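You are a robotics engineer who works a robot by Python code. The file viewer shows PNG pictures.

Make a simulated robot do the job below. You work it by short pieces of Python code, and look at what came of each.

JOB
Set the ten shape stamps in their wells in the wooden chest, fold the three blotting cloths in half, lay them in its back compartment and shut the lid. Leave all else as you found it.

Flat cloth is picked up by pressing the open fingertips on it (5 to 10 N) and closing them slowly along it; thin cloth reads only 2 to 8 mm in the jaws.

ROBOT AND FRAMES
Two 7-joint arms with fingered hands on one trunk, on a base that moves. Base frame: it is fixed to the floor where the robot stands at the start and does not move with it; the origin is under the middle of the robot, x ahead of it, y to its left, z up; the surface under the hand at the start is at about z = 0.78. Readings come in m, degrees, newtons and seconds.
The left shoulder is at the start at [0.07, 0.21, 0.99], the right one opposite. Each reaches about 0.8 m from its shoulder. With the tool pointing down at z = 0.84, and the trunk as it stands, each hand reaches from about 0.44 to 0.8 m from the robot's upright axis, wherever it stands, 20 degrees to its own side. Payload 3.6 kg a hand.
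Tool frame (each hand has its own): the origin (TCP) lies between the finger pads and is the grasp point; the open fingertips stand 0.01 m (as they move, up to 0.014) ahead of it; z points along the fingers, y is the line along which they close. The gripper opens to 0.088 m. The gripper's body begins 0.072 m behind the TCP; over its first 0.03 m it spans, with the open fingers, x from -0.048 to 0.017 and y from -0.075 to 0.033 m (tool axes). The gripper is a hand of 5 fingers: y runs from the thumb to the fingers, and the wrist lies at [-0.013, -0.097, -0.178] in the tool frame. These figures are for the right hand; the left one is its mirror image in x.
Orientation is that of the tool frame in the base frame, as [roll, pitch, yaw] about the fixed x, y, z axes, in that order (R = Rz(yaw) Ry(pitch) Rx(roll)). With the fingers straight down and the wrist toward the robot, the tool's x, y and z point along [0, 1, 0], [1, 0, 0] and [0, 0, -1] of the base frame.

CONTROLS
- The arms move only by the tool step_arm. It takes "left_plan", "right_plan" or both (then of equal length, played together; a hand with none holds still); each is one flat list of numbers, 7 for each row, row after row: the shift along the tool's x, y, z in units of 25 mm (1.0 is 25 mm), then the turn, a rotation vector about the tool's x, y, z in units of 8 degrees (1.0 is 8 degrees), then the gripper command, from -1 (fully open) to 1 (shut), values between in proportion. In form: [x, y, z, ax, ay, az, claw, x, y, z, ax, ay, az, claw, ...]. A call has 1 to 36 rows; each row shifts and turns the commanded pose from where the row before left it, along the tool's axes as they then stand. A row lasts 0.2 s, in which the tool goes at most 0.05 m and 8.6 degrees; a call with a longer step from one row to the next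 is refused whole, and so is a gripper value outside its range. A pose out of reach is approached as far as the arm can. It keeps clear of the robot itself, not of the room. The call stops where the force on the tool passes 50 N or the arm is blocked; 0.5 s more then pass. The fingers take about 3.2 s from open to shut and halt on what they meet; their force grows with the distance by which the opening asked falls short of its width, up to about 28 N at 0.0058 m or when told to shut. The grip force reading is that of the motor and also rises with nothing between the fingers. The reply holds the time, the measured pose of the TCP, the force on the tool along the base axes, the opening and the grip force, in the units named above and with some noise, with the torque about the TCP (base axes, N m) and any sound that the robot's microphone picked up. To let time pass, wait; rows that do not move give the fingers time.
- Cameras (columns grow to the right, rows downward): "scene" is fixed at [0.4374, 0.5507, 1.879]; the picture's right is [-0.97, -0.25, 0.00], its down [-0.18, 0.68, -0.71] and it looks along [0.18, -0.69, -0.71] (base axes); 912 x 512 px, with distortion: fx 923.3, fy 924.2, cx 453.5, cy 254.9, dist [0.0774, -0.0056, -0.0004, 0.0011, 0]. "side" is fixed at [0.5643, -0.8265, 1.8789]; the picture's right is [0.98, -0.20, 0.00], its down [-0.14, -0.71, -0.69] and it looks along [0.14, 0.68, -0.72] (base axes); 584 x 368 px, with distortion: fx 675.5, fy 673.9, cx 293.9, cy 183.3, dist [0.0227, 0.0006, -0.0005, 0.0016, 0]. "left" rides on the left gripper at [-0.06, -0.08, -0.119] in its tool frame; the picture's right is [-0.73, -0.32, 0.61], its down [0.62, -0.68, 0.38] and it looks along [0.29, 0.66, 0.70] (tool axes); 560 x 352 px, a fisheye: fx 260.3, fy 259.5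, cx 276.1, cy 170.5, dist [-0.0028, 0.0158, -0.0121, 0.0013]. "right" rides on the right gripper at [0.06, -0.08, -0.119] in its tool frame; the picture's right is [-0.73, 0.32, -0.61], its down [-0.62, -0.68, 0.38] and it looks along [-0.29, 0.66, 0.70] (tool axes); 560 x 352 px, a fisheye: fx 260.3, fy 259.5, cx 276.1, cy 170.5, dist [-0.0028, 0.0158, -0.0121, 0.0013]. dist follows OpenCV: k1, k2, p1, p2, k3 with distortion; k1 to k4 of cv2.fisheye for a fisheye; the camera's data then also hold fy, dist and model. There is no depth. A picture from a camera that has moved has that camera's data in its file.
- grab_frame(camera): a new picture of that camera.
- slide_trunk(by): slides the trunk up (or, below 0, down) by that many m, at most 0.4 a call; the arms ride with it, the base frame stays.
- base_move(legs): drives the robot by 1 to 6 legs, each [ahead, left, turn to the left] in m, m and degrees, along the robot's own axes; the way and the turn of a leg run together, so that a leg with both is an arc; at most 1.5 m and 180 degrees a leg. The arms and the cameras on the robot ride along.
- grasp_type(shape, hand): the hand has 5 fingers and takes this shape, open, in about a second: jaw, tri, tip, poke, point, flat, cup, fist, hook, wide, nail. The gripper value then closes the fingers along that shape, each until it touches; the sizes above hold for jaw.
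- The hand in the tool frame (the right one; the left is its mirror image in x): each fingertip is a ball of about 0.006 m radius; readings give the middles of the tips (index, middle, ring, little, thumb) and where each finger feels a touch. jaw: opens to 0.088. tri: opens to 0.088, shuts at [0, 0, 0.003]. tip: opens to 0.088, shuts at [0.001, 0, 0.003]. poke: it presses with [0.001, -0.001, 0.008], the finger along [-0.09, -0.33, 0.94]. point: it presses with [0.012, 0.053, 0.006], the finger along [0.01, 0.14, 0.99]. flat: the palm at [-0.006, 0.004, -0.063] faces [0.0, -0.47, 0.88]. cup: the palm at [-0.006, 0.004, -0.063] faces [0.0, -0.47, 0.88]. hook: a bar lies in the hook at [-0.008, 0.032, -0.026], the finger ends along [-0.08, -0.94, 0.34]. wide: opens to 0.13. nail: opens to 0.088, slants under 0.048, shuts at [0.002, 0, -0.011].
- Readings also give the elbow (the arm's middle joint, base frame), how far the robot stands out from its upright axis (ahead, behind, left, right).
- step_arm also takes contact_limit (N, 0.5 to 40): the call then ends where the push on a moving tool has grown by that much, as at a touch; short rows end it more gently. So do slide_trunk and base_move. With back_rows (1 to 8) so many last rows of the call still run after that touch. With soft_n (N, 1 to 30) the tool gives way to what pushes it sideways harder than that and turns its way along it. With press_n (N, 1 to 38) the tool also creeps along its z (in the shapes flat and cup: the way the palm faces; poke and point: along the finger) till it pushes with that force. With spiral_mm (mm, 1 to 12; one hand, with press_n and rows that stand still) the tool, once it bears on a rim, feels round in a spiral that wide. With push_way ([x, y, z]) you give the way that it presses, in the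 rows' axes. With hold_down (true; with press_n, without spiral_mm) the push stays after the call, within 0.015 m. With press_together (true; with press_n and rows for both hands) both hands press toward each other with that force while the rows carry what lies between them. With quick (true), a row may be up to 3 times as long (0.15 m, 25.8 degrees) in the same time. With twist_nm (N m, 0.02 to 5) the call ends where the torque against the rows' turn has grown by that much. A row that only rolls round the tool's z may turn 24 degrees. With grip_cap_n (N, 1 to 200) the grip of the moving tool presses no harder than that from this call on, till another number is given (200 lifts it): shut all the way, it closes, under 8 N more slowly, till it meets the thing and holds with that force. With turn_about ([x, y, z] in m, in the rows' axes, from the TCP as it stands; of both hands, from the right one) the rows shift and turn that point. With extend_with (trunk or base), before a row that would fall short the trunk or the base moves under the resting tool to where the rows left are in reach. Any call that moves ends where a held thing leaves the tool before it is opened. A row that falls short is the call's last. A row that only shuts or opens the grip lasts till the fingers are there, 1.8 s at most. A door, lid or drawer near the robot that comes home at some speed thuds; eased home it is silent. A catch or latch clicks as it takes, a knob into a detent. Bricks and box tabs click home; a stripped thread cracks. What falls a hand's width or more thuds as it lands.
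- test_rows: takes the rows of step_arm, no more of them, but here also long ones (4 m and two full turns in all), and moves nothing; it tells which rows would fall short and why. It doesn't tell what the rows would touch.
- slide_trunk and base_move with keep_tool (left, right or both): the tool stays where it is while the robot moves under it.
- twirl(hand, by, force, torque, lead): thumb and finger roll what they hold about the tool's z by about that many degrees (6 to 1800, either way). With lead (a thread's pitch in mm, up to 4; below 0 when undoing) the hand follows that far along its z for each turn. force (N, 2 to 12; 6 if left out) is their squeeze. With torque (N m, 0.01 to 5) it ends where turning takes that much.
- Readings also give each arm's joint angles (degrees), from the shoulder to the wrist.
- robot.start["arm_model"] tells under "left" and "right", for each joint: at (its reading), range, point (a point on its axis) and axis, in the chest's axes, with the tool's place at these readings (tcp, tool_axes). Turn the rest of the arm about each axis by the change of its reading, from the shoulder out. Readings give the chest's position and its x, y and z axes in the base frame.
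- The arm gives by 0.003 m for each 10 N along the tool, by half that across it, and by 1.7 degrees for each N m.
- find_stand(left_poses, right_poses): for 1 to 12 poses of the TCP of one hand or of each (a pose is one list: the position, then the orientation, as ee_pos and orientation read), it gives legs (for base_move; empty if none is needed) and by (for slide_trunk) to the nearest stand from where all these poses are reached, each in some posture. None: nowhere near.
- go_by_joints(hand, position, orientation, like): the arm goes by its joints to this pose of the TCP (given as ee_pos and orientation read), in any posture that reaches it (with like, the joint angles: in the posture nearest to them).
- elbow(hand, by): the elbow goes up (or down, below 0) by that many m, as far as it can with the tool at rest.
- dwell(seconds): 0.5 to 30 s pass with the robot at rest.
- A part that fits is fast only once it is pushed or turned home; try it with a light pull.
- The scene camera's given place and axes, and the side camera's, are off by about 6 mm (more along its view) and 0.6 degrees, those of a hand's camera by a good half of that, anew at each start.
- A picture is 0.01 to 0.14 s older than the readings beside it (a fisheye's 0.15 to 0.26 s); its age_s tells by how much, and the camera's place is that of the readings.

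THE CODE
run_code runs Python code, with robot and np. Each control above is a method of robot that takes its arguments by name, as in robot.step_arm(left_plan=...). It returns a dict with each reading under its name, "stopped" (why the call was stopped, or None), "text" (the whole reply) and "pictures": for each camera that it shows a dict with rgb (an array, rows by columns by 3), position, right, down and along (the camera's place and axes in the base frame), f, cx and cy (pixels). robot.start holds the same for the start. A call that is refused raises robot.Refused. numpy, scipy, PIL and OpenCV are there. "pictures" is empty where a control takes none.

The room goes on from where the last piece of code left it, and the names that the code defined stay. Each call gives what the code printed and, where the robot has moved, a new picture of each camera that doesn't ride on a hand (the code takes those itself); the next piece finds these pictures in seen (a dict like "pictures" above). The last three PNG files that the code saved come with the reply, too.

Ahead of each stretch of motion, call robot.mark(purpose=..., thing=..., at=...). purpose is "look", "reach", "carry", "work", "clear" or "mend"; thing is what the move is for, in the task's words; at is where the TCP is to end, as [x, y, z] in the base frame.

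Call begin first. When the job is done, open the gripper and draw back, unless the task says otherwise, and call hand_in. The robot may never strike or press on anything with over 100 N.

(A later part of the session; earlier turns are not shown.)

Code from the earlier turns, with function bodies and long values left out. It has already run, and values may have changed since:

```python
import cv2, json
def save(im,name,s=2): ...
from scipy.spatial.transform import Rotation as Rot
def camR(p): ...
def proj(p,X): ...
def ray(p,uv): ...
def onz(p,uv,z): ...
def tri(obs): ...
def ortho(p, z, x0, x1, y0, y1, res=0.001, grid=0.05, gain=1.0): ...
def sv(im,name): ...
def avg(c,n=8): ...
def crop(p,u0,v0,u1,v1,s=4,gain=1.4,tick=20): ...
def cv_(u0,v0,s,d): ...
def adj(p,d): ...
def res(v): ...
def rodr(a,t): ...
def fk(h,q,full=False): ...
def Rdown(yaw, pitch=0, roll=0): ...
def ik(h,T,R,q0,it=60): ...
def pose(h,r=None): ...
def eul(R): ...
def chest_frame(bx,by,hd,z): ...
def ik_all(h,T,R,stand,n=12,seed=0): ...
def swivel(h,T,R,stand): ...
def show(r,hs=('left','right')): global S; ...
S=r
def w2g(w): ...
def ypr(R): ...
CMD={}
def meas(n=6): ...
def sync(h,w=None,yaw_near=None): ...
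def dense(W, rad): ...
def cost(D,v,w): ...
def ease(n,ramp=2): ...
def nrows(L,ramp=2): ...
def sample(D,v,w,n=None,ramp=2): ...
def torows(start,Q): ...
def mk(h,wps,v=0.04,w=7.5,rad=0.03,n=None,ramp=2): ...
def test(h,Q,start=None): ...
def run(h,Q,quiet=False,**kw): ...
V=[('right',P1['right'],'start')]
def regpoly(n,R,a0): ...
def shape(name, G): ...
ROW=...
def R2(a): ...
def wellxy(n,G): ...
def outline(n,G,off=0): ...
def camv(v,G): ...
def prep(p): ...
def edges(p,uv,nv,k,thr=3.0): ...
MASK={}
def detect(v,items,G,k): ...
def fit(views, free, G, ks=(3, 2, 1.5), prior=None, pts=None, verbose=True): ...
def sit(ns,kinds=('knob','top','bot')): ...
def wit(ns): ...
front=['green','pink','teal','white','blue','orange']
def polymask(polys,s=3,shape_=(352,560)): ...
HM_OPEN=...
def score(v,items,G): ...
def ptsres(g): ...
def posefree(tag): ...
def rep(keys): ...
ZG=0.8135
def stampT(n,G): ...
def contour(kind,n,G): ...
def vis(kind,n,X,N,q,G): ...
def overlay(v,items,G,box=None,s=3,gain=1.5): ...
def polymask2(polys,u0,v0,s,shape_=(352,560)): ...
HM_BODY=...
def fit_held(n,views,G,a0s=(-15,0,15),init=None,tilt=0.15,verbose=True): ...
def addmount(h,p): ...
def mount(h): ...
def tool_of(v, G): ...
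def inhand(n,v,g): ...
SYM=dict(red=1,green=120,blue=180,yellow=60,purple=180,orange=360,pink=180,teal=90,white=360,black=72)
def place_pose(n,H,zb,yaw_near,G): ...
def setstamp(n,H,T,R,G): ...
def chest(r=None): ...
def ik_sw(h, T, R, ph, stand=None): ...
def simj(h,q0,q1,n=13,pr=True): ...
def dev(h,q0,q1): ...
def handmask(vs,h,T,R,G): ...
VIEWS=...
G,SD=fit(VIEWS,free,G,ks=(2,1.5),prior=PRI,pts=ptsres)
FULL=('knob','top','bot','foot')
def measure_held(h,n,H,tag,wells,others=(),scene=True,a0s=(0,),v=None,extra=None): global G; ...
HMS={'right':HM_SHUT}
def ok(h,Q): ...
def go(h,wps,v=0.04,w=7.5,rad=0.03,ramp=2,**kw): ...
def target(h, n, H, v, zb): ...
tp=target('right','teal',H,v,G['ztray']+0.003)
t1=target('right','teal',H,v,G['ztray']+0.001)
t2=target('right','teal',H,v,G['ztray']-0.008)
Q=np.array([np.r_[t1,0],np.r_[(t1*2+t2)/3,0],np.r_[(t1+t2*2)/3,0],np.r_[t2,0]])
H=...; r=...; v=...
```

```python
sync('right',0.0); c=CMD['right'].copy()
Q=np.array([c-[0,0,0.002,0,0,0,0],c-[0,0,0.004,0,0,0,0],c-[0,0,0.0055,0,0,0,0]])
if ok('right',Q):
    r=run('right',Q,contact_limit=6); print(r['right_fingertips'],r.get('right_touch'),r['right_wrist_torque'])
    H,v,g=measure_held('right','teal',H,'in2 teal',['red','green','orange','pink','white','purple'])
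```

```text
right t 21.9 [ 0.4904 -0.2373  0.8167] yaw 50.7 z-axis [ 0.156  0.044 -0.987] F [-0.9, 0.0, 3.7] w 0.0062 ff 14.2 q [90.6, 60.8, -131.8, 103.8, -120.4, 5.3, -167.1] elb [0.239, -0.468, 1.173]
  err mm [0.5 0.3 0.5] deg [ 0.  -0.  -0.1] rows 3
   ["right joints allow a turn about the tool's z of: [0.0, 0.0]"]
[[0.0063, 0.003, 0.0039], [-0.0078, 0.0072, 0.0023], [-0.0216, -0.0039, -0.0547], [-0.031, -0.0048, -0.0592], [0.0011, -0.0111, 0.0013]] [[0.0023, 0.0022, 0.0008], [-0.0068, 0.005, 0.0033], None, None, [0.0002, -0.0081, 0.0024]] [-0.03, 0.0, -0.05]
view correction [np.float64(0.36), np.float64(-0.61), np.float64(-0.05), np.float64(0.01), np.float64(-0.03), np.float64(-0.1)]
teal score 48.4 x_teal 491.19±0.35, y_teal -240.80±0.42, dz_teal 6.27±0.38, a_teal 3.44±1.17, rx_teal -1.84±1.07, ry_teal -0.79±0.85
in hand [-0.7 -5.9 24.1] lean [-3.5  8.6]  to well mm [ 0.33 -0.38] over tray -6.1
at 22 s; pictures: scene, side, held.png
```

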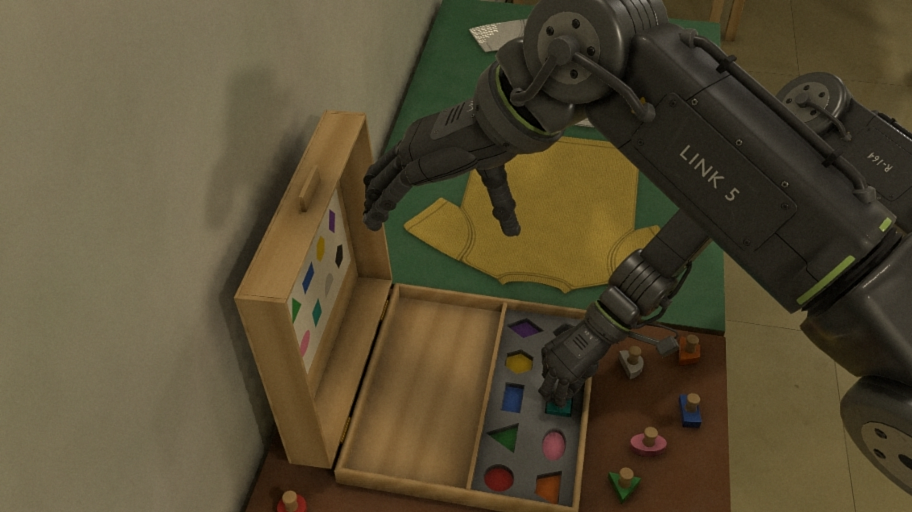

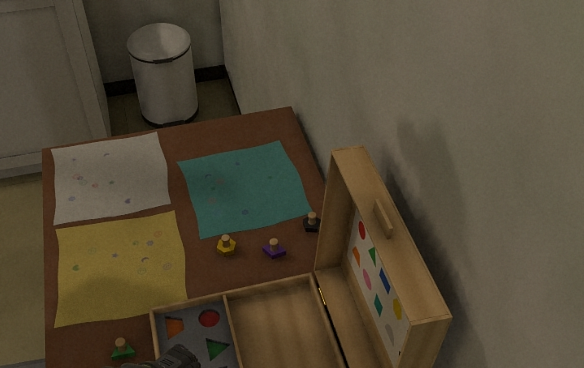

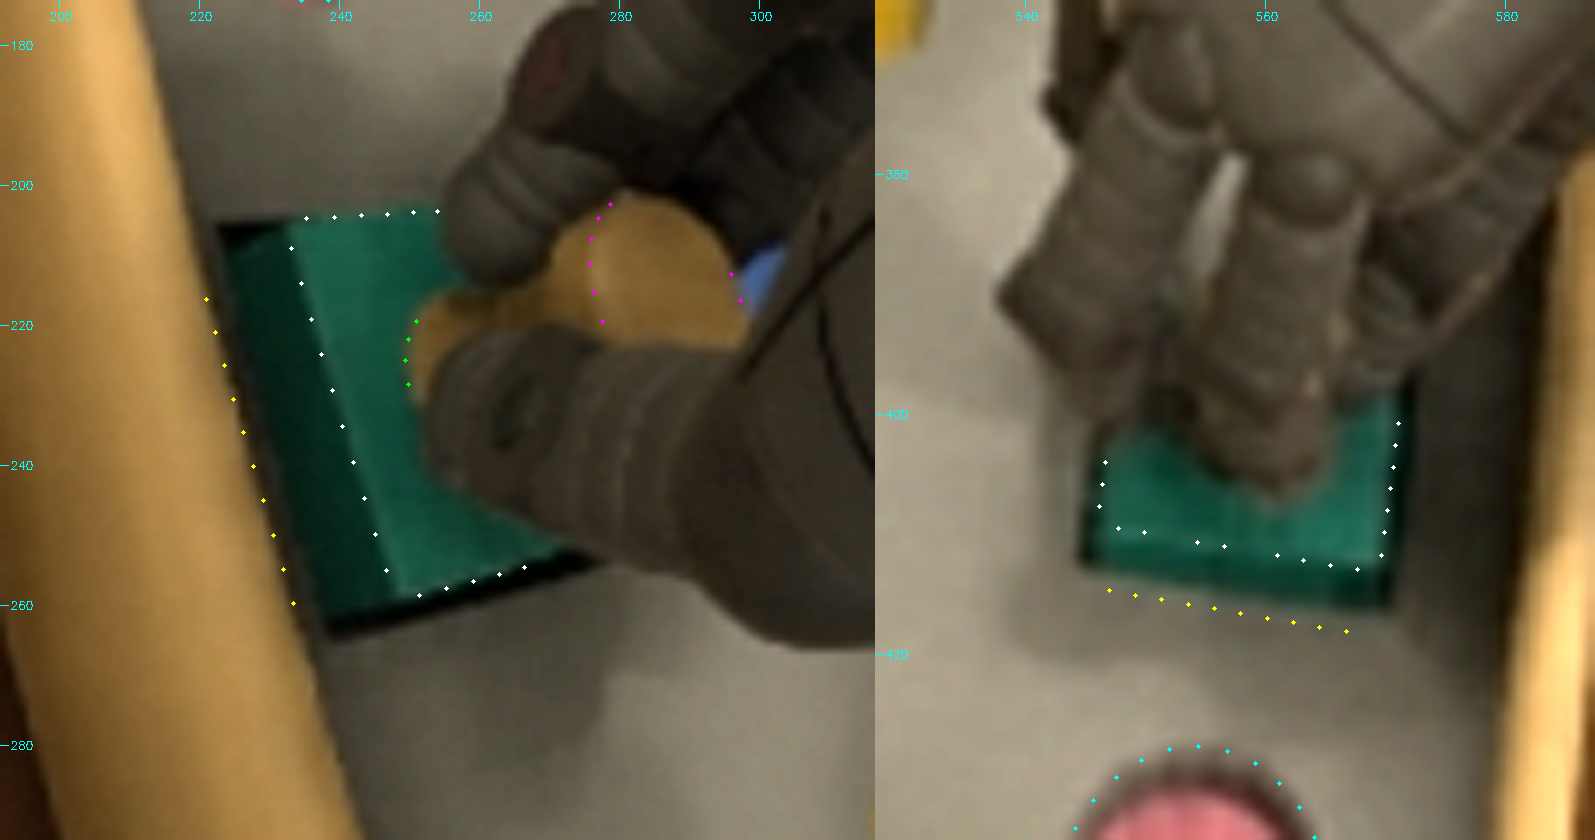

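```python
c=CMD['right'].copy()
robot.mark(purpose='clear',thing='teal square stamp',at=[float(c[0]),float(c[1]),0.90])
r=run('right',np.array([np.r_[c[:6],0.028]]))
r=go('right',[np.r_[c[:2],0.85,c[3:6],0.030],np.r_[c[0]-0.02,c[1]-0.005,0.91,40,0,0,0.042]],v=0.035,ramp=1)
q0=S['right_joint angles']
x,y=G['x_blue'],G['y_blue']
for z,ph in [(0.88,90),(0.88,105),(0.92,105)]:
    q1=ik_sw('right',[x,y,z],Rdown(55),ph)[0]
    print(z,ph,q1.round(),round(dev('right',q0,q1),3),round(simj('right',q0,q1,pr=(ph==105 and z==0.88)),3))
p=avg('right',4); v=('right',p,'after teal')
g=dict(G); g.update({'x_teal':wellxy('teal',G)[0],'y_teal':wellxy('teal',G)[1],'a_teal':G['tyaw'],'dz_teal':G['ztray']-0.007-G['ztab']})
sv(overlay(v,sit(['teal'],('knob','top')),g,None,3,2),'a.png')
```

```text
right t 23.8 [ 0.4904 -0.2377  0.8152] yaw 50.8 z-axis [ 0.157  0.045 -0.987] F [-0.6, -0.2, 0.3] w 0.0302 ff 0.0 q [90.2, 60.9, -131.6, 103.7, -120.5, 5.2, -167.2] elb [0.238, -0.468, 1.172]
  err mm [ 0.5 -0.1 -1. ] deg [ 0.08 -0.06  0.01] rows 1
   ["right joints allow a turn about the tool's z of: [0.0, 0.0]"]
right t 25.2 [ 0.47   -0.2427  0.9085] yaw 40.2 z-axis [ 0.002  0.006 -1.   ] F [0.0, 1.0, -0.3] w 0.0413 ff 0.1 q [114.1, 66.1, -139.7, 117.0, -104.8, 24.6, -164.0] elb [0.208, -0.483, 1.229]
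  err mm [ 0.1 -0.1 -1.5] deg [ 0.35 -0.1   0.2 ] rows 4
   ["right joints allow a turn about the tool's z of: [0.0, 0.0]"]
0.88 90 [-53.  71.  29. 134.  81. -47. -30.] 0.199 0.842
0.00 [ 0.468 -0.242  0.91 ] zaxis [ 0.  0. -1.] low 0.880 wrist [ 0.4  -0.31  1.09] elb [ 0.21 -0.48  1.23]
0.08 [ 0.451 -0.155  0.932] zaxis [-0.16  0.43 -0.89] low 0.896 wrist [ 0.4  -0.29  1.08] elb [ 0.22 -0.48  1.2 ]
0.17 [ 0.445 -0.092  0.973] zaxis [-0.24  0.78 -0.58] low 0.939 wrist [ 0.39 -0.26  1.07] elb [ 0.23 -0.48  1.18]
0.25 [ 0.454 -0.06   1.02 ] zaxis [-0.17  0.97 -0.16] low 0.974 wrist [ 0.39 -0.25  1.06] elb [ 0.22 -0.47  1.15]
0.33 [ 0.476 -0.058  1.058] zaxis [0.05 0.97 0.24] low 0.991 wrist [ 0.38 -0.24  1.06] elb [ 0.22 -0.47  1.12]
0.42 [ 0.505 -0.083  1.074] zaxis [0.36 0.79 0.49] low 1.007 wrist [ 0.37 -0.23  1.06] elb [ 0.2  -0.47  1.09]
0.50 [ 0.529 -0.124  1.065] zaxis [0.69 0.5  0.53] low 1.017 wrist [ 0.36 -0.24  1.05] elb [ 0.18 -0.47  1.07]
0.58 [ 0.538 -0.17   1.032] zaxis [0.92 0.18 0.35] low 0.987 wrist [ 0.35 -0.25  1.05] elb [ 0.16 -0.47  1.05]
0.67 [ 0.525 -0.214  0.985] zaxis [ 1.   -0.09  0.02] low 0.951 wrist [ 0.34 -0.27  1.05] elb [ 0.13 -0.47  1.04]
0.75 [ 0.491 -0.247  0.937] zaxis [ 0.9  -0.24 -0.37] low 0.908 wrist [ 0.33 -0.29  1.05] elb [ 0.1  -0.47  1.03]
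0.83 [ 0.44  -0.269  0.899] zaxis [ 0.66 -0.26 -0.71] low 0.864 wrist [ 0.31 -0.32  1.05] elb [ 0.06 -0.47  1.03]
0.92 [ 0.378 -0.28   0.879] zaxis [ 0.34 -0.16 -0.93] low 0.844 wrist [ 0.29 -0.34  1.05] elb [ 0.03 -0.48  1.04]
1.00 [ 0.313 -0.282  0.88 ] zaxis [-0. -0. -1.] low 0.850 wrist [ 0.27 -0.37  1.06] elb [-0.   -0.48  1.06]
0.88 105 [-39.  58.  23. 134.  78. -61. -33.] 0.237 0.844
0.92 105 [-41.  61.  31. 138.  83. -64. -29.] 0.246 0.88
at 25 s; pictures: scene, side, a.png
```

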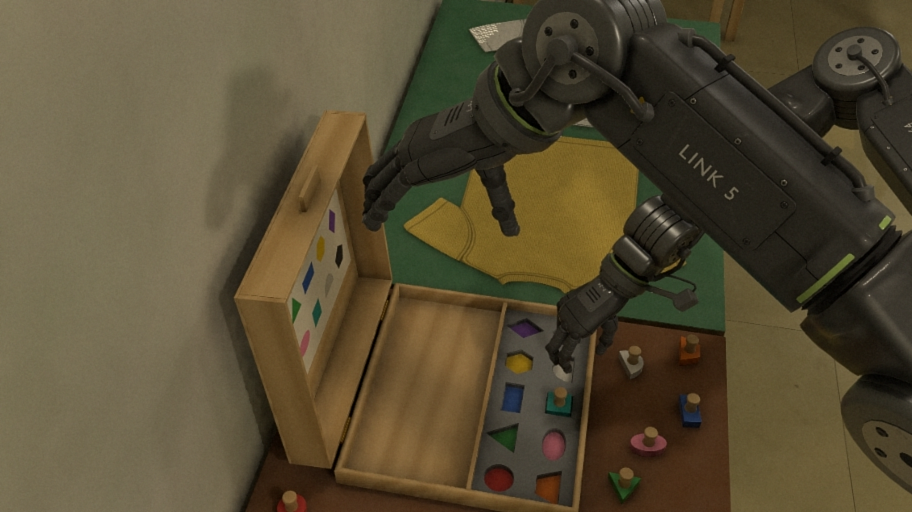

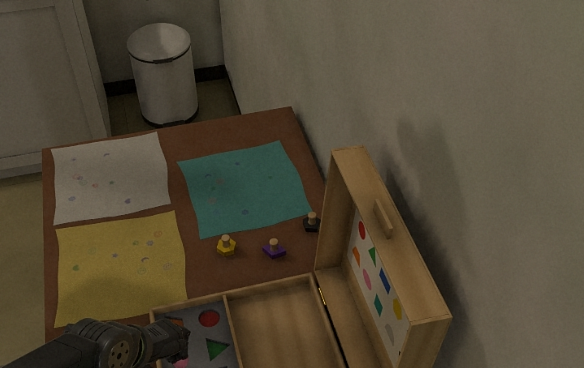

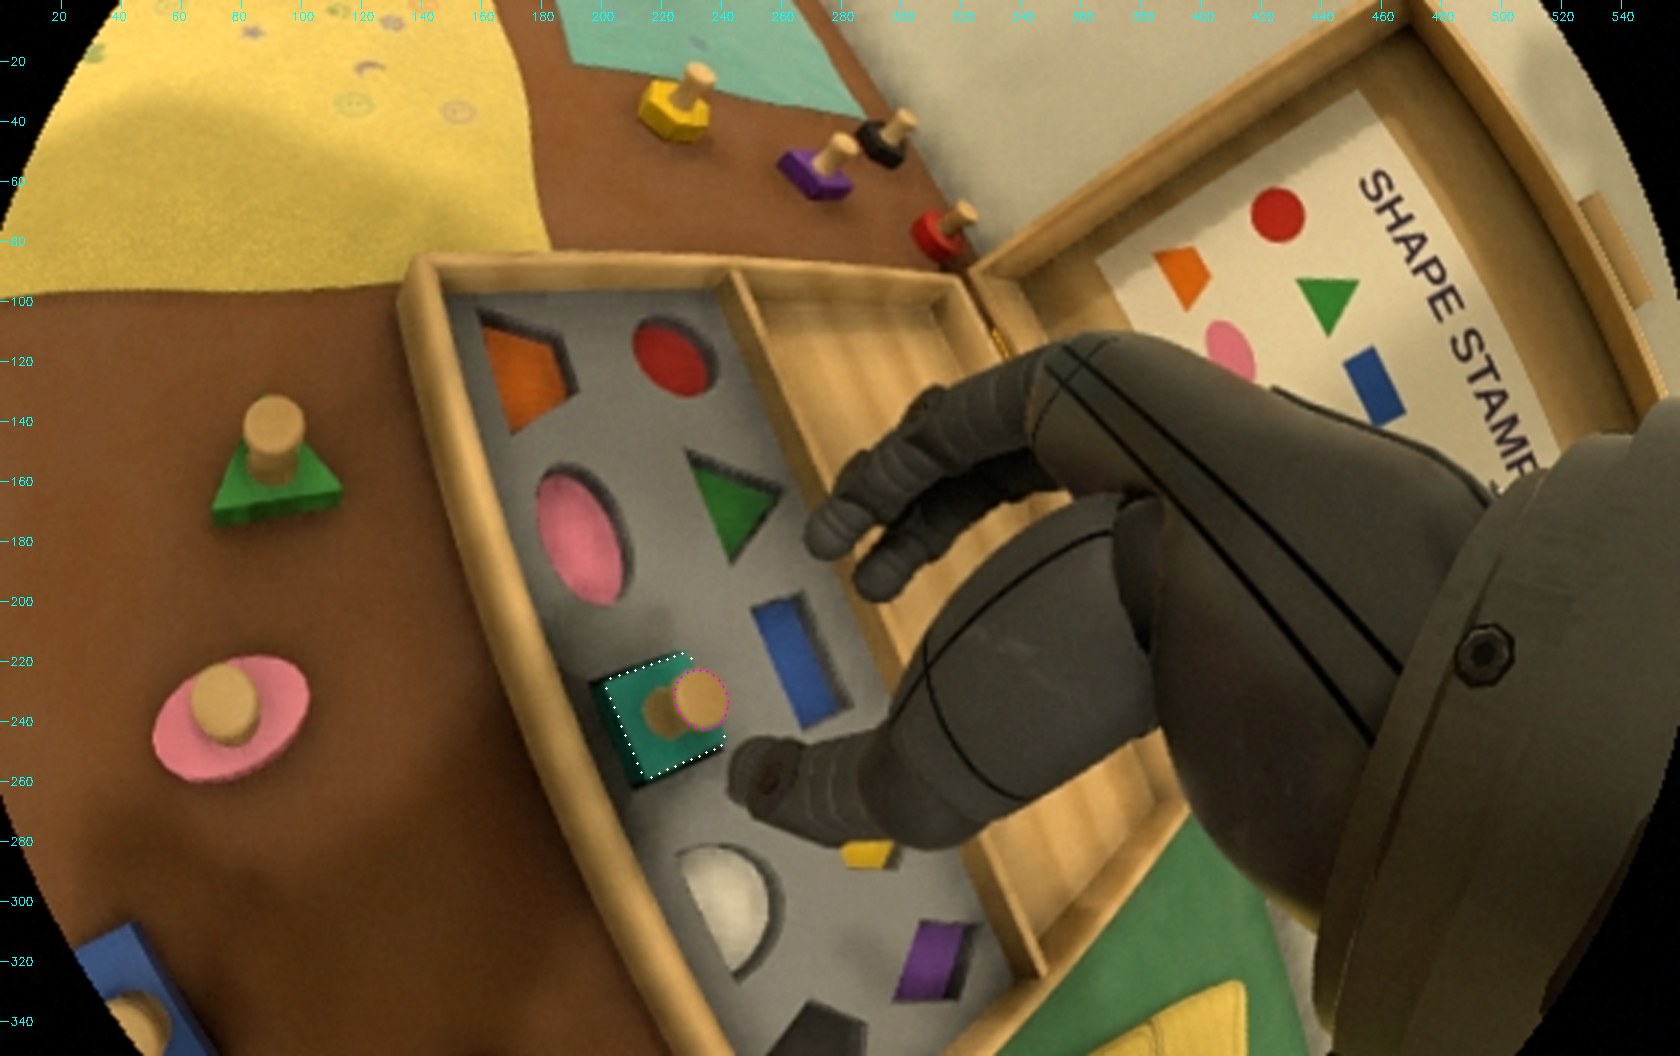

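```python
G.update({k:g[k] for k in ['x_teal','y_teal','a_teal','dz_teal']}); placed=['teal']
VIEWS_OLD=VIEWS; 
x,y=G['x_green'],G['y_green']
robot.mark(purpose='reach',thing='green triangle stamp',at=[float(x),float(y),ZG])
done=False
for z,yaw,ph in [(0.88,25,100),(0.88,25,85),(0.90,25,85),(0.90,25,75),(0.93,25,75)]:
    q1=ik_sw('right',[x,y,z],Rdown(yaw),ph)[0]; d=dev('right',q0,q1); lo=simj('right',q0,q1,pr=False)
    print(z,ph,q1.round(),round(d,3),round(lo,3))
    if lo<0.84: continue
    try:
        r=robot.go_by_joints(hand='right',position=[float(x),float(y),z],orientation=eul(Rdown(yaw)),like=[float(a) for a in q1]); done=True; break
    except robot.Refused as e: print('  ',e)
if done:
    show(r,['right']); CMD['right']=np.r_[x,y,z,yaw,0,0,0.042]
    p=avg('right',6); addmount('right',p); v=('right',p,'hover green'); V.append(v); MASK[v[2]]=HM_OPEN
    sv(overlay(v,sit(front)+wit(ROW),G,None,3,2),'a.png')
```

```text
0.88 100 [ 46.  61. -74. 138.  29. -66.  56.] 0.201 0.85
right t 28.8 [ 0.3879 -0.139   0.8797] yaw 25.0 z-axis [ 0.002  0.003 -1.   ] F [0.4, 0.7, 0.3] w 0.0413 ff 0.1 q [44.0, 60.6, -72.0, 138.2, 28.8, -67.0, 54.9] elb [0.198, -0.464, 1.071]
at 29 s; pictures: scene, side, a.png
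```

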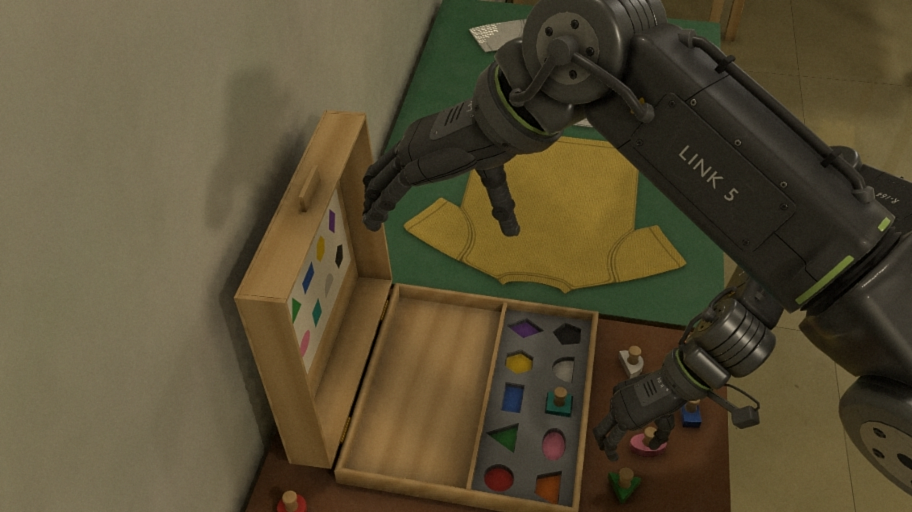

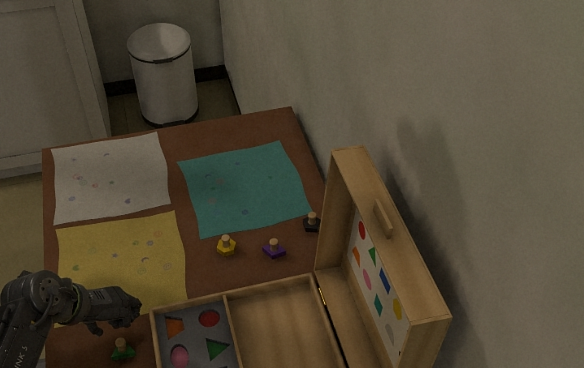

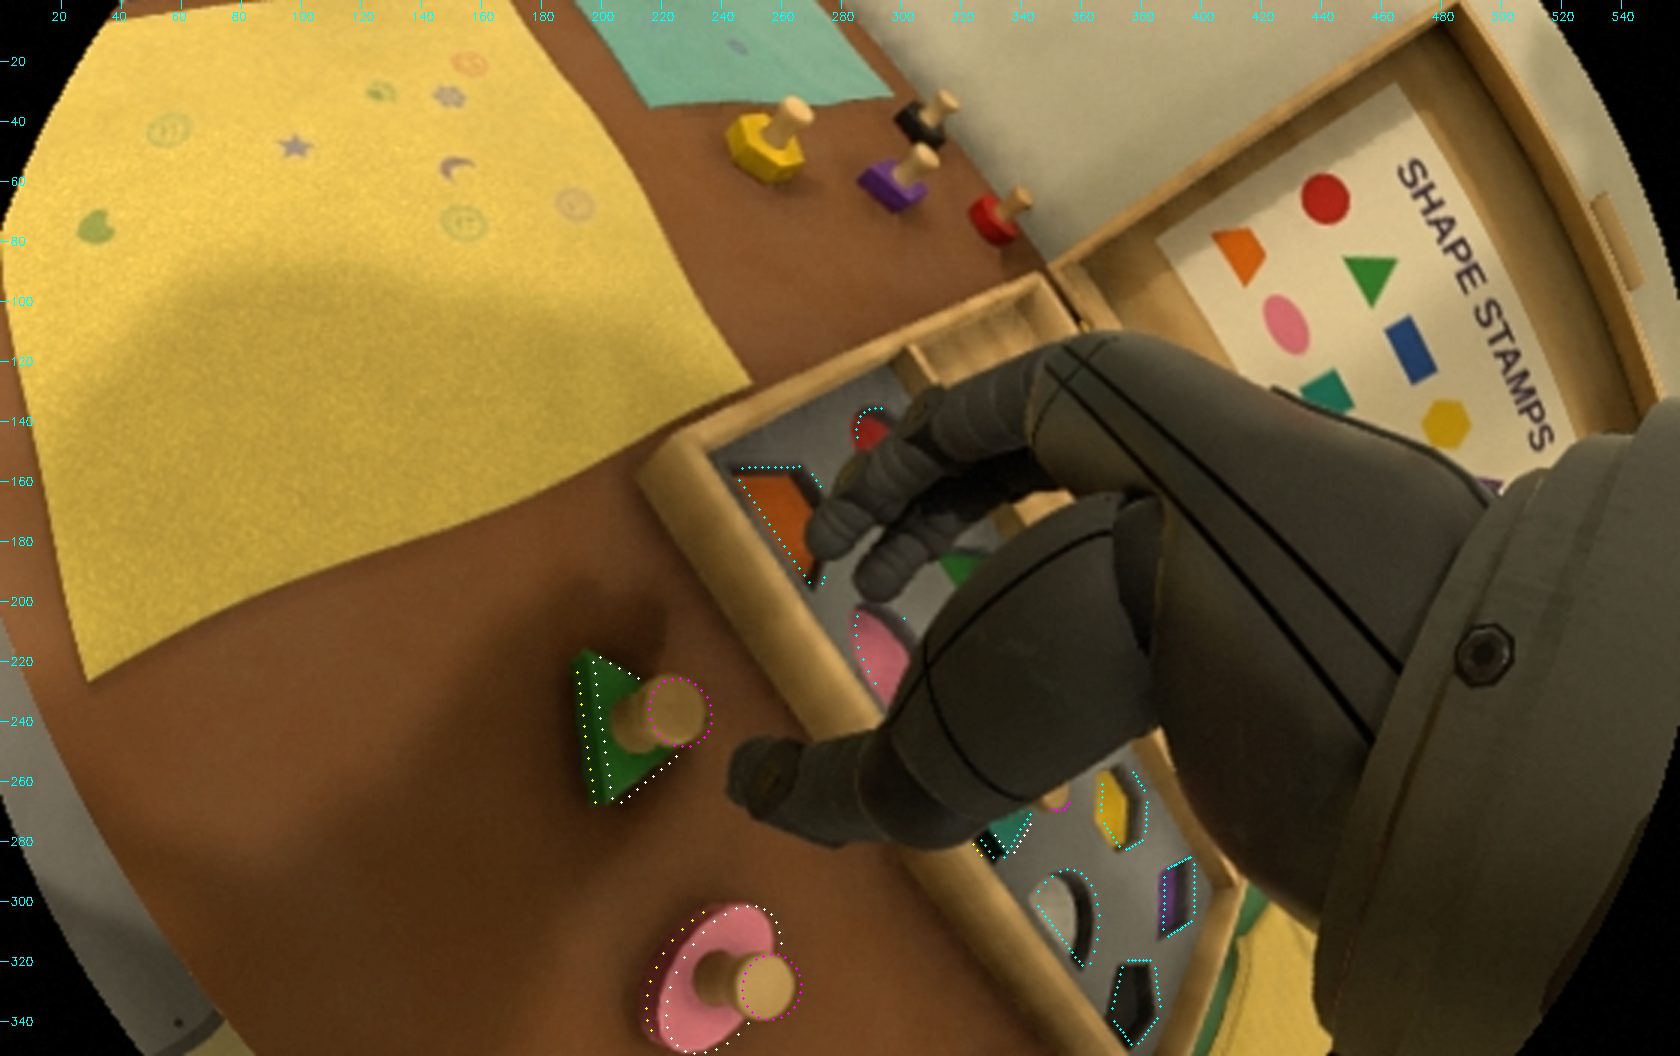

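```python
def items_static(excl=()):
    it=[]
    for n in ROW:
        if n in excl: continue
        if n in placed: it+=sit([n],('knob','top'))
        else: it+=sit([n])
    it+=wit([n for n in ROW if n not in placed and n not in excl])
    return it
def viewfit(v,it,ks=(3.5,2,1.5),scale=2.0):
    global G
    fr={k:s*scale for k,s in posefree(v[2]).items()}; G,sd=fit([(v,it)],fr,G,ks=ks,prior={},verbose=False)
    print('view corr',[round(float(G[k]*1000),2) if i<3 else round(float(np.degrees(G[k])),2) for i,k in enumerate(fr)],'sd',[round(float(sd[k]*1000),2) for k in list(fr)[:3]])
def offs(h,v):
    T,R=tool_of(v,G); return CMD[h][:3]-T
viewfit(v,sit(['green','pink','yellow','purple','red'])+wit(['orange','white','black','purple','yellow']))
d=offs('right',v); print('cmd - true',d*1000)
x,y=G['x_green']+d[0],G['y_green']+d[1]; z=G['ztab']+0.027+d[2]
r=go('right',[[x,y,0.85,25,0,0,0.040],[x,y,z,25,0,0,0.030]],v=0.025,ramp=1)
r=run('right',np.array([np.r_[CMD['right'][:6],0.0]]),grip_cap_n=5); print(r['right_fingertips'],r.get('right_touch'))
T,R=pose('right'); H0=(R.T@(stampT('green',G)[0]-(T-d)),R.T@stampT('green',G)[1]); print(H0[0])
def measure_held(h,n,H,tag,it,scene=True,a0s=(0,),v=None,kinds=FULL):
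    global G
    if v is None:
        p=avg(h,8); addmount(h,p); v=(h,p,tag); V.append(v)
    MASK[v[2]]=HMS[h]
    if it: viewfit(v,it)
    T,R=tool_of(v,G); views=[(v,sit([n],kinds))]
    for cam in (['scene'] if scene is True else (scene or [])):
        vs=(cam,avg(cam,6),cam+tag); MASK[vs[2]]=handmask(vs,h,T,R,G); views.append((vs,sit([n],[k for k in kinds if k in('top','bot')])))
    g=fit_held(n,views,G,a0s=a0s,init=setstamp(n,H,T,R,G))
    H2=inhand(n,v,g); dyaw=np.degrees(Rot.from_matrix(H2[1]@H[1].T).as_rotvec())
    print('in hand',(H2[0]*1000).round(1),'lean',np.degrees(H2[1][:2,2]).round(1),'change',dyaw.round(1),' to well mm',((stampT(n,g)[0][:2]-wellxy(n,g))*1000).round(2),'yaw %.1f'%((np.degrees(g['a_'+n]-g['tyaw'])+SYM[n]/2)%SYM[n]-SYM[n]/2),'over tray %.1f'%((stampT(n,g)[0][2]-g['ztray'])*1000))
    c=proj(camv(v,g),stampT(n,g)[0]).astype(int); ims=[overlay(v,sit([n],kinds)+it,g,(c[0]-55,c[1]-60,c[0]+70,c[1]+60),7,2.2)]
    for vs,its in views[1:]:
        c=proj(camv(vs,g),stampT(n,g)[0]).astype(int); Hh,W=vs[1]['rgb'].shape[:2]; c=np.clip(c,[30,40],[W-30,Hh-30])
        ims.append(overlay(vs,its,g,(c[0]-30,c[1]-40,c[0]+30,c[1]+30),12,2.2))
    sv(np.hstack(ims),'held.png')
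    return H2,v,g
H,v,g=measure_held('right','green',H0,'grip green',sit(['pink','yellow','purple','red'])+wit(['orange','white','black','purple','yellow']),a0s=(-15,0,15))
```

```text
view corr [0.13, 0.83, 0.74, -0.07, -0.3, 0.4] sd [0.25, 0.25, 0.19]
cmd - true [-1.4853  0.627   0.3119]
right t 30.1 [ 0.386  -0.139   0.8137] yaw 25.1 z-axis [ 0.003  0.001 -1.   ] F [0.0, 0.4, 1.1] w 0.0308 ff 0.1 q [36.2, 57.9, -75.2, 130.3, 18.2, -59.5, 55.9] elb [0.186, -0.455, 1.044]
  err mm [ 0.  -0.1 -0.2] deg [ 0.08 -0.18  0.1 ] rows 4
   ["right joints allow a turn about the tool's z of: [20.0, -240.0]"]
right t 32.2 [ 0.3859 -0.1389  0.8138] yaw 25.1 z-axis [ 0.005  0.002 -1.   ] F [0.0, 0.3, 1.3] w 0.007 ff 4.7 q [36.2, 57.9, -75.2, 130.3, 18.2, -59.5, 55.9] elb [0.186, -0.455, 1.044]
  err mm [-0.1 -0.  -0.1] deg [ 0.13 -0.27  0.1 ] rows 1
   ["right joints allow a turn about the tool's z of: [20.0, -240.0]"]
[[0.007, 0.0087, 0.0031], [-0.0067, 0.0073, 0.0036], [-0.0214, -0.0051, -0.0513], [-0.0302, -0.0055, -0.0564], [0.0, -0.0124, 0.0017]] [[0.005, 0.0061, 0.002], [-0.0037, 0.0039, 0.0034], None, None, [0.0003, -0.0074, 0.0014]]
[-0.     -0.0001  0.0269]
view corr [0.14, 0.5, 0.42, 0.16, -0.11, 0.01] sd [0.22, 0.32, 0.26]
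green score 65.7 x_green 382.36±0.22, y_green -138.31±0.29, dz_green 2.01±0.36, a_green 92.45±0.71, rx_green -1.54±0.90, ry_green 5.61±0.76
in hand [ 3.  -2.8 25. ] lean [-1.1  5.9] change [5.6 1.1 0.3]  to well mm [-169.7   32.1] yaw -31.4 over tray -10.3
at 32 s; pictures: scene, side, held.png
```

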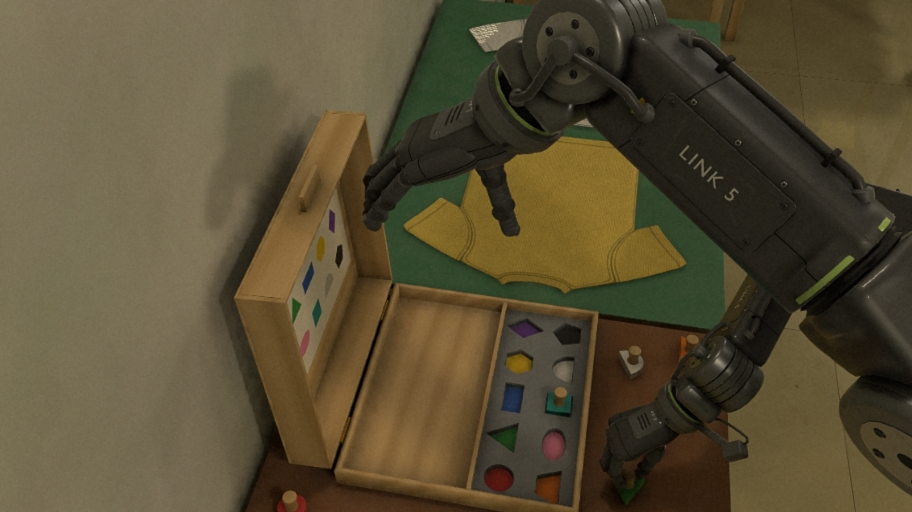

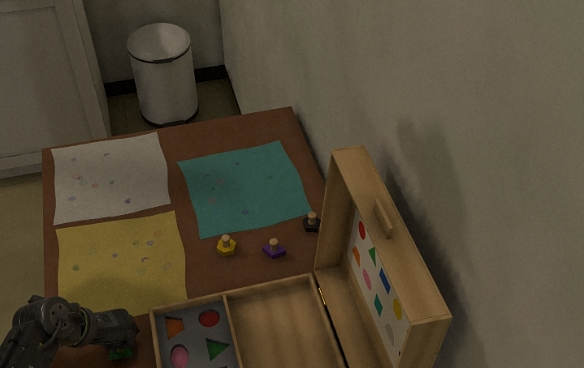

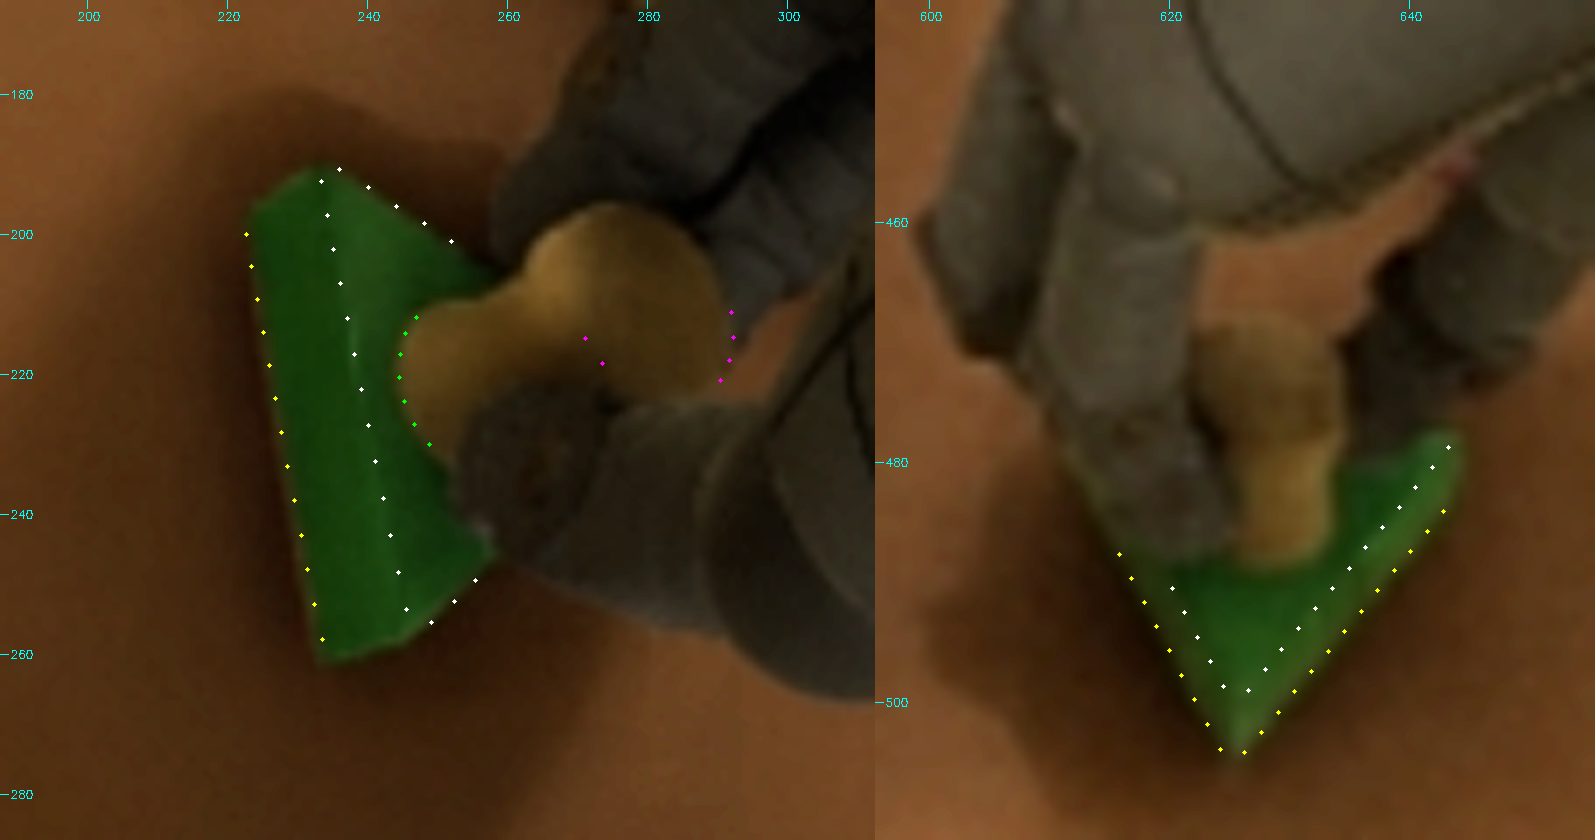

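```python
def carry(h,n,H,v,yaw_near,zb=0.005,zc=0.868,thing=None,via=()):
    T,R=tool_of(v,G); dT=CMD[h][:3]-T
    tp=place_pose(n,H,G['ztray']+zb,yaw_near,G); tp[:3]+=dT*0.5; c=CMD[h]
    a0=c[3:6]*0.9+tp[3:]*0.1; a1=c[3:6]*0.05+tp[3:]*0.95
    robot.mark(purpose='carry',thing=thing or NAME[n],at=[float(tp[0]),float(tp[1]),float(tp[2]-zb-0.007)])
    print('to',tp)
    return go(h,[np.r_[c[:2],zc,a0,0]]+list(via)+[np.r_[tp[:2],zc,a1,0],np.r_[tp,0]],v=0.03,w=7,rad=0.025)
NAME=dict(red='red circle stamp',green='green triangle stamp',blue='blue rectangle stamp',yellow='yellow hexagon stamp',purple='purple diamond stamp',orange='orange trapezoid stamp',pink='pink oval stamp',teal='teal square stamp',white='white half-round stamp',black='black pentagon stamp')
def near_items(n):
    it=wit([m for m in ROW if m not in placed and m!=n])+sit([m for m in placed],('knob',))+sit([m for m in ROW if m not in placed and m!=n])
    return it
r=carry('right','green',H,v,56); print(r['right_fingertips'],r.get('right_touch'))
H,v,g=measure_held('right','green',H,'low green',near_items('green'),a0s=(-10,0,10))
```

```text
to [ 0.5542 -0.1711  0.8293 56.3553 -5.9414 -1.1113]
right t 35.0 [ 0.5545 -0.1712  0.8289] yaw 56.3 z-axis [ 0.076  0.077 -0.994] F [0.0, 0.5, 0.4] w 0.0081 ff 5.0 q [55.7, 49.3, -75.5, 88.0, 87.1, -36.8, -29.3] elb [0.257, -0.424, 1.072]
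  err mm [ 0.3 -0.1 -0.4] deg [ 0.08 -0.16 -0.15] rows 11
   ["right joints allow a turn about the tool's z of: [80.0, -70.0]"]
[[0.007, 0.0087, 0.0031], [-0.0074, 0.0073, 0.0033], [-0.0213, -0.0038, -0.055], [-0.0313, -0.0047, -0.0573], [0.0, -0.0124, 0.0017]] [[0.0045, 0.0053, 0.0017], [-0.0034, 0.0057, 0.0017], None, None, [0.0001, -0.0079, 0.0012]]
view corr [-0.54, -0.62, -0.27, -0.02, -0.02, -0.07] sd [0.23, 0.23, 0.2]
green score 56.5 x_green 550.90±0.24, y_green -168.91±0.29, dz_green 16.84±0.29, a_green 124.85±0.68, rx_green 1.27±0.78, ry_green 3.88±0.70
in hand [ 4.  -2.9 25.5] lean [-5.1  7.2] change [ 1.2  4.1 -0.8]  to well mm [-1.17  1.5 ] yaw 1.0 over tray 4.5
at 35 s; pictures: scene, side, held.png
```

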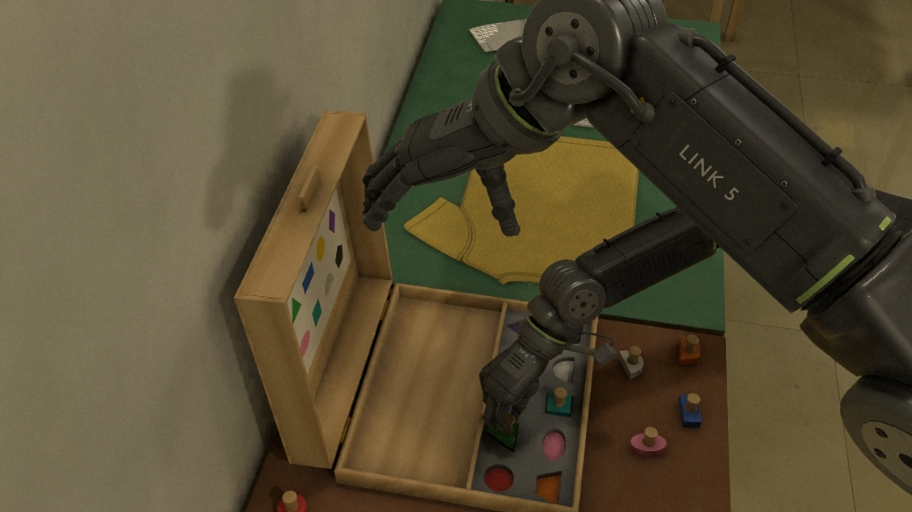

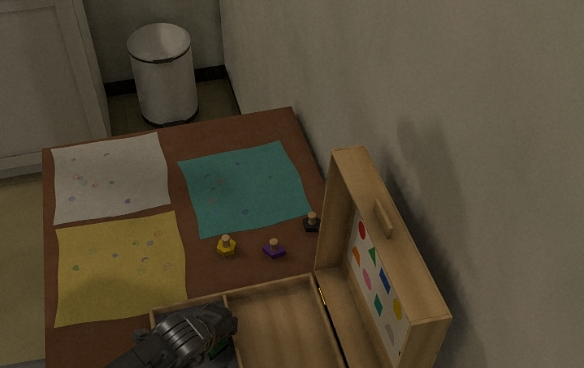

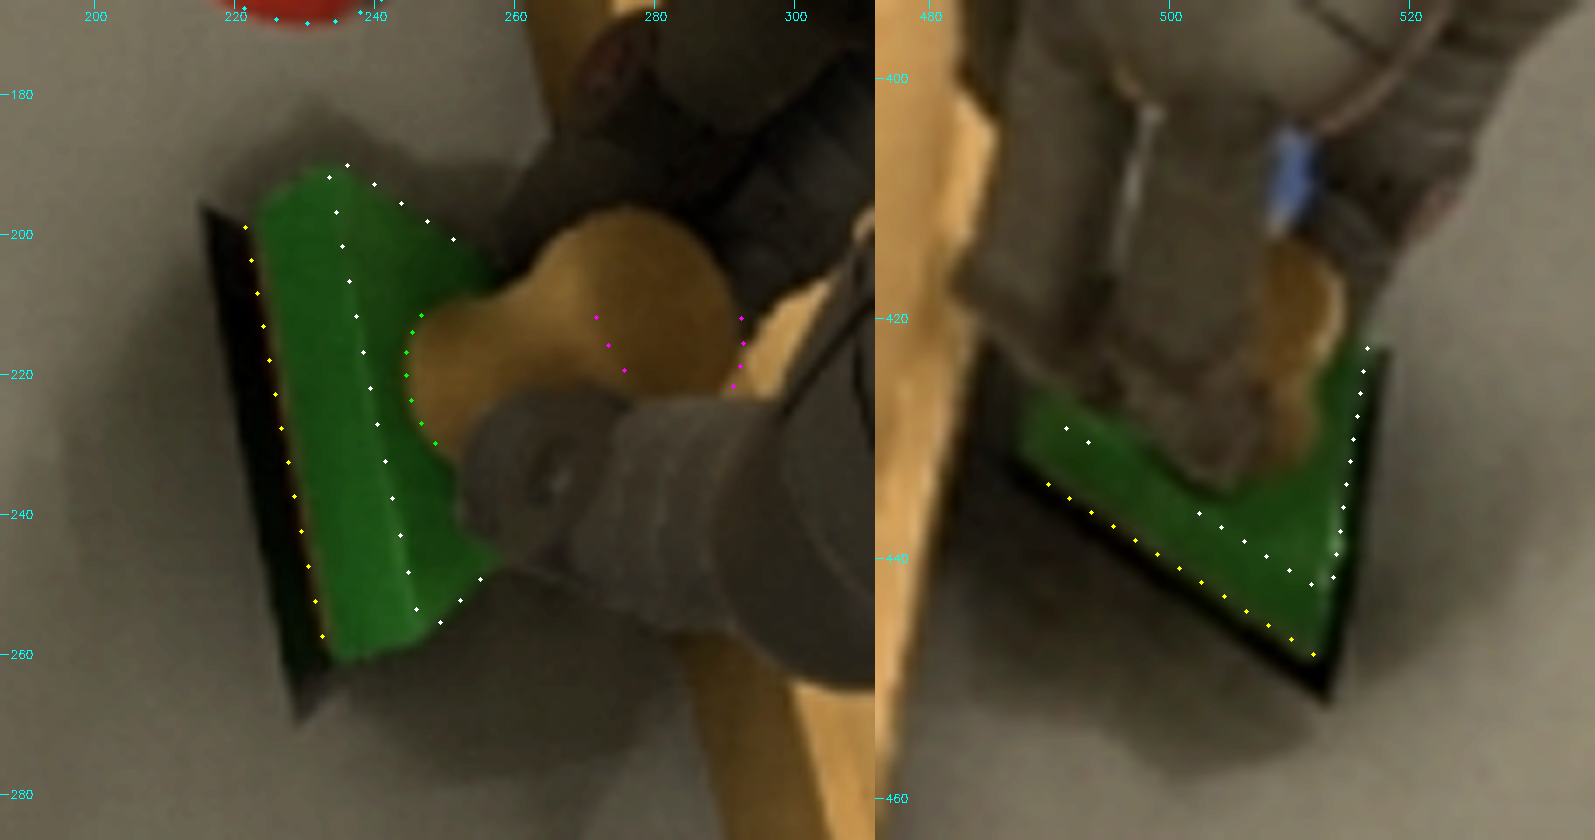

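```python
HM_THUMB=HM_BODY|polymask2([[(1260,300),(1260,1100),(950,1090),(780,990),(520,900),(450,820),(455,700),(520,630),(680,630),(870,650),(960,520)]],200,150,9)
KMASK={}
def getmask(tag,kind):
    if kind in('knob','foot') and tag in KMASK: return KMASK[tag]
    return MASK.get(tag)
def detect(v,items,G,k):
    q=camv(v,G); out=[]; H,W=v[1]['rgb'].shape[:2]
    for kind,n in items:
        X,N=contour(kind,n,G); uv=proj(q,X); T=np.cross([0,0,1.],N)
        tv=proj(q,X+T*2e-4)-uv; tv/=np.linalg.norm(tv,axis=1,keepdims=True)+1e-12; nv=np.c_[tv[:,1],-tv[:,0]]
        ok=vis(kind,n,X,N,q,G)&(uv[:,0]>3)&(uv[:,0]<W-4)&(uv[:,1]>3)&(uv[:,1]<H-4)
        m=getmask(v[2],kind)
        if m is not None:
            ui=np.clip(uv.round().astype(int),0,[W-1,H-1]); ok&=~m[ui[:,1],ui[:,0]]
        if not ok.any(): continue
        off,ok2=edges(v[1],uv,nv,k); ok&=ok2
        if ok.any(): out.append((kind,n,np.where(ok)[0],(uv+nv*off[:,None])[ok],nv[ok]))
    return out
def overlay(v,items,G,box=None,s=3,gain=1.5):
    q=camv(v,G); H,W=v[1]['rgb'].shape[:2]; u0,v0,u1,v1=box or (0,0,W,H)
    im=crop(v[1],u0,v0,u1,v1,s,gain)
    for kind,n in items:
        X,N=contour(kind,n,G); uv=proj(q,X); ok=vis(kind,n,X,N,q,G); m=getmask(v[2],kind)
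        if m is not None:
            ui=np.clip(uv.round().astype(int),0,[W-1,H-1]); ok&=~m[ui[:,1],ui[:,0]]
        for u in uv[ok]: cv2.circle(im,(int((u[0]-u0+.5)*s),int((u[1]-v0+.5)*s)),1 if s<6 else 2,{'well':(0,255,255),'knob':(255,0,255),'top':(255,255,255),'bot':(255,255,0),'foot':(0,255,0)}[kind],-1)
    return im
HMT={'right':HM_THUMB}
def measure_held(h,n,H,tag,it,scene=True,a0s=(0,),v=None,kinds=FULL,tilt=0.12):
    global G
    if v is None:
        p=avg(h,8); addmount(h,p); v=(h,p,tag); V.append(v)
    MASK[v[2]]=HMS[h]
    if it: viewfit(v,it)
    KMASK[v[2]]=HMT[h]
    T,R=tool_of(v,G); views=[(v,sit([n],kinds))]
    for cam in (['scene'] if scene is True else (scene or [])):
        vs=(cam,avg(cam,6),cam+tag); MASK[vs[2]]=handmask(vs,h,T,R,G); views.append((vs,sit([n],[k for k in kinds if k in('top','bot','knob')])))
    g=fit_held(n,views,G,a0s=a0s,init=setstamp(n,H,T,R,G),tilt=tilt)
    H2=inhand(n,v,g); dyaw=np.degrees(Rot.from_matrix(H2[1]@H[1].T).as_rotvec())
    print('in hand',(H2[0]*1000).round(1),'lean',np.degrees(H2[1][:2,2]).round(1),'change',dyaw.round(1),' to well mm',((stampT(n,g)[0][:2]-wellxy(n,g))*1000).round(2),'yaw %.1f'%((np.degrees(g['a_'+n]-g['tyaw'])+SYM[n]/2)%SYM[n]-SYM[n]/2),'over tray %.1f'%((stampT(n,g)[0][2]-g['ztray'])*1000))
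    c=proj(camv(v,g),stampT(n,g)[0]).astype(int); ims=[overlay(v,sit([n],kinds)+wit([n]),g,(c[0]-62,c[1]-60,c[0]+63,c[1]+60),7,2.2)]
    for vs,its in views[1:]:
        c=proj(camv(vs,g),stampT(n,g)[0]).astype(int); Hh,W=vs[1]['rgb'].shape[:2]; c=np.clip(c,[30,40],[W-30,Hh-30])
        ims.append(overlay(vs,its+wit([n]),g,(c[0]-30,c[1]-40,c[0]+30,c[1]+30),12,2.2))
    sv(np.hstack(ims),'held.png')
    return H2,v,g
H,v,g=measure_held('right','green',H,'low green',[],v=v)
print(target('right','green',H,v,G['ztray']+0.002),CMD['right'])
```

```text
green score 62.3 x_green 550.93±0.23, y_green -168.79±0.31, dz_green 16.49±0.28, a_green 125.10±0.77, rx_green 2.35±0.74, ry_green 4.69±0.56
in hand [ 4.1 -2.9 25.8] lean [-6.3  6.7] change [-0.5  1.3 -0.1]  to well mm [-1.13  1.62] yaw 1.2 over tray 4.1
[ 0.5531 -0.1716  0.8273 55.0831 -6.6053 -6.3151] [ 0.5542 -0.1711  0.8293 56.3553 -5.9414 -1.1113  0.    ]
at 35 s; pictures: held.png
```

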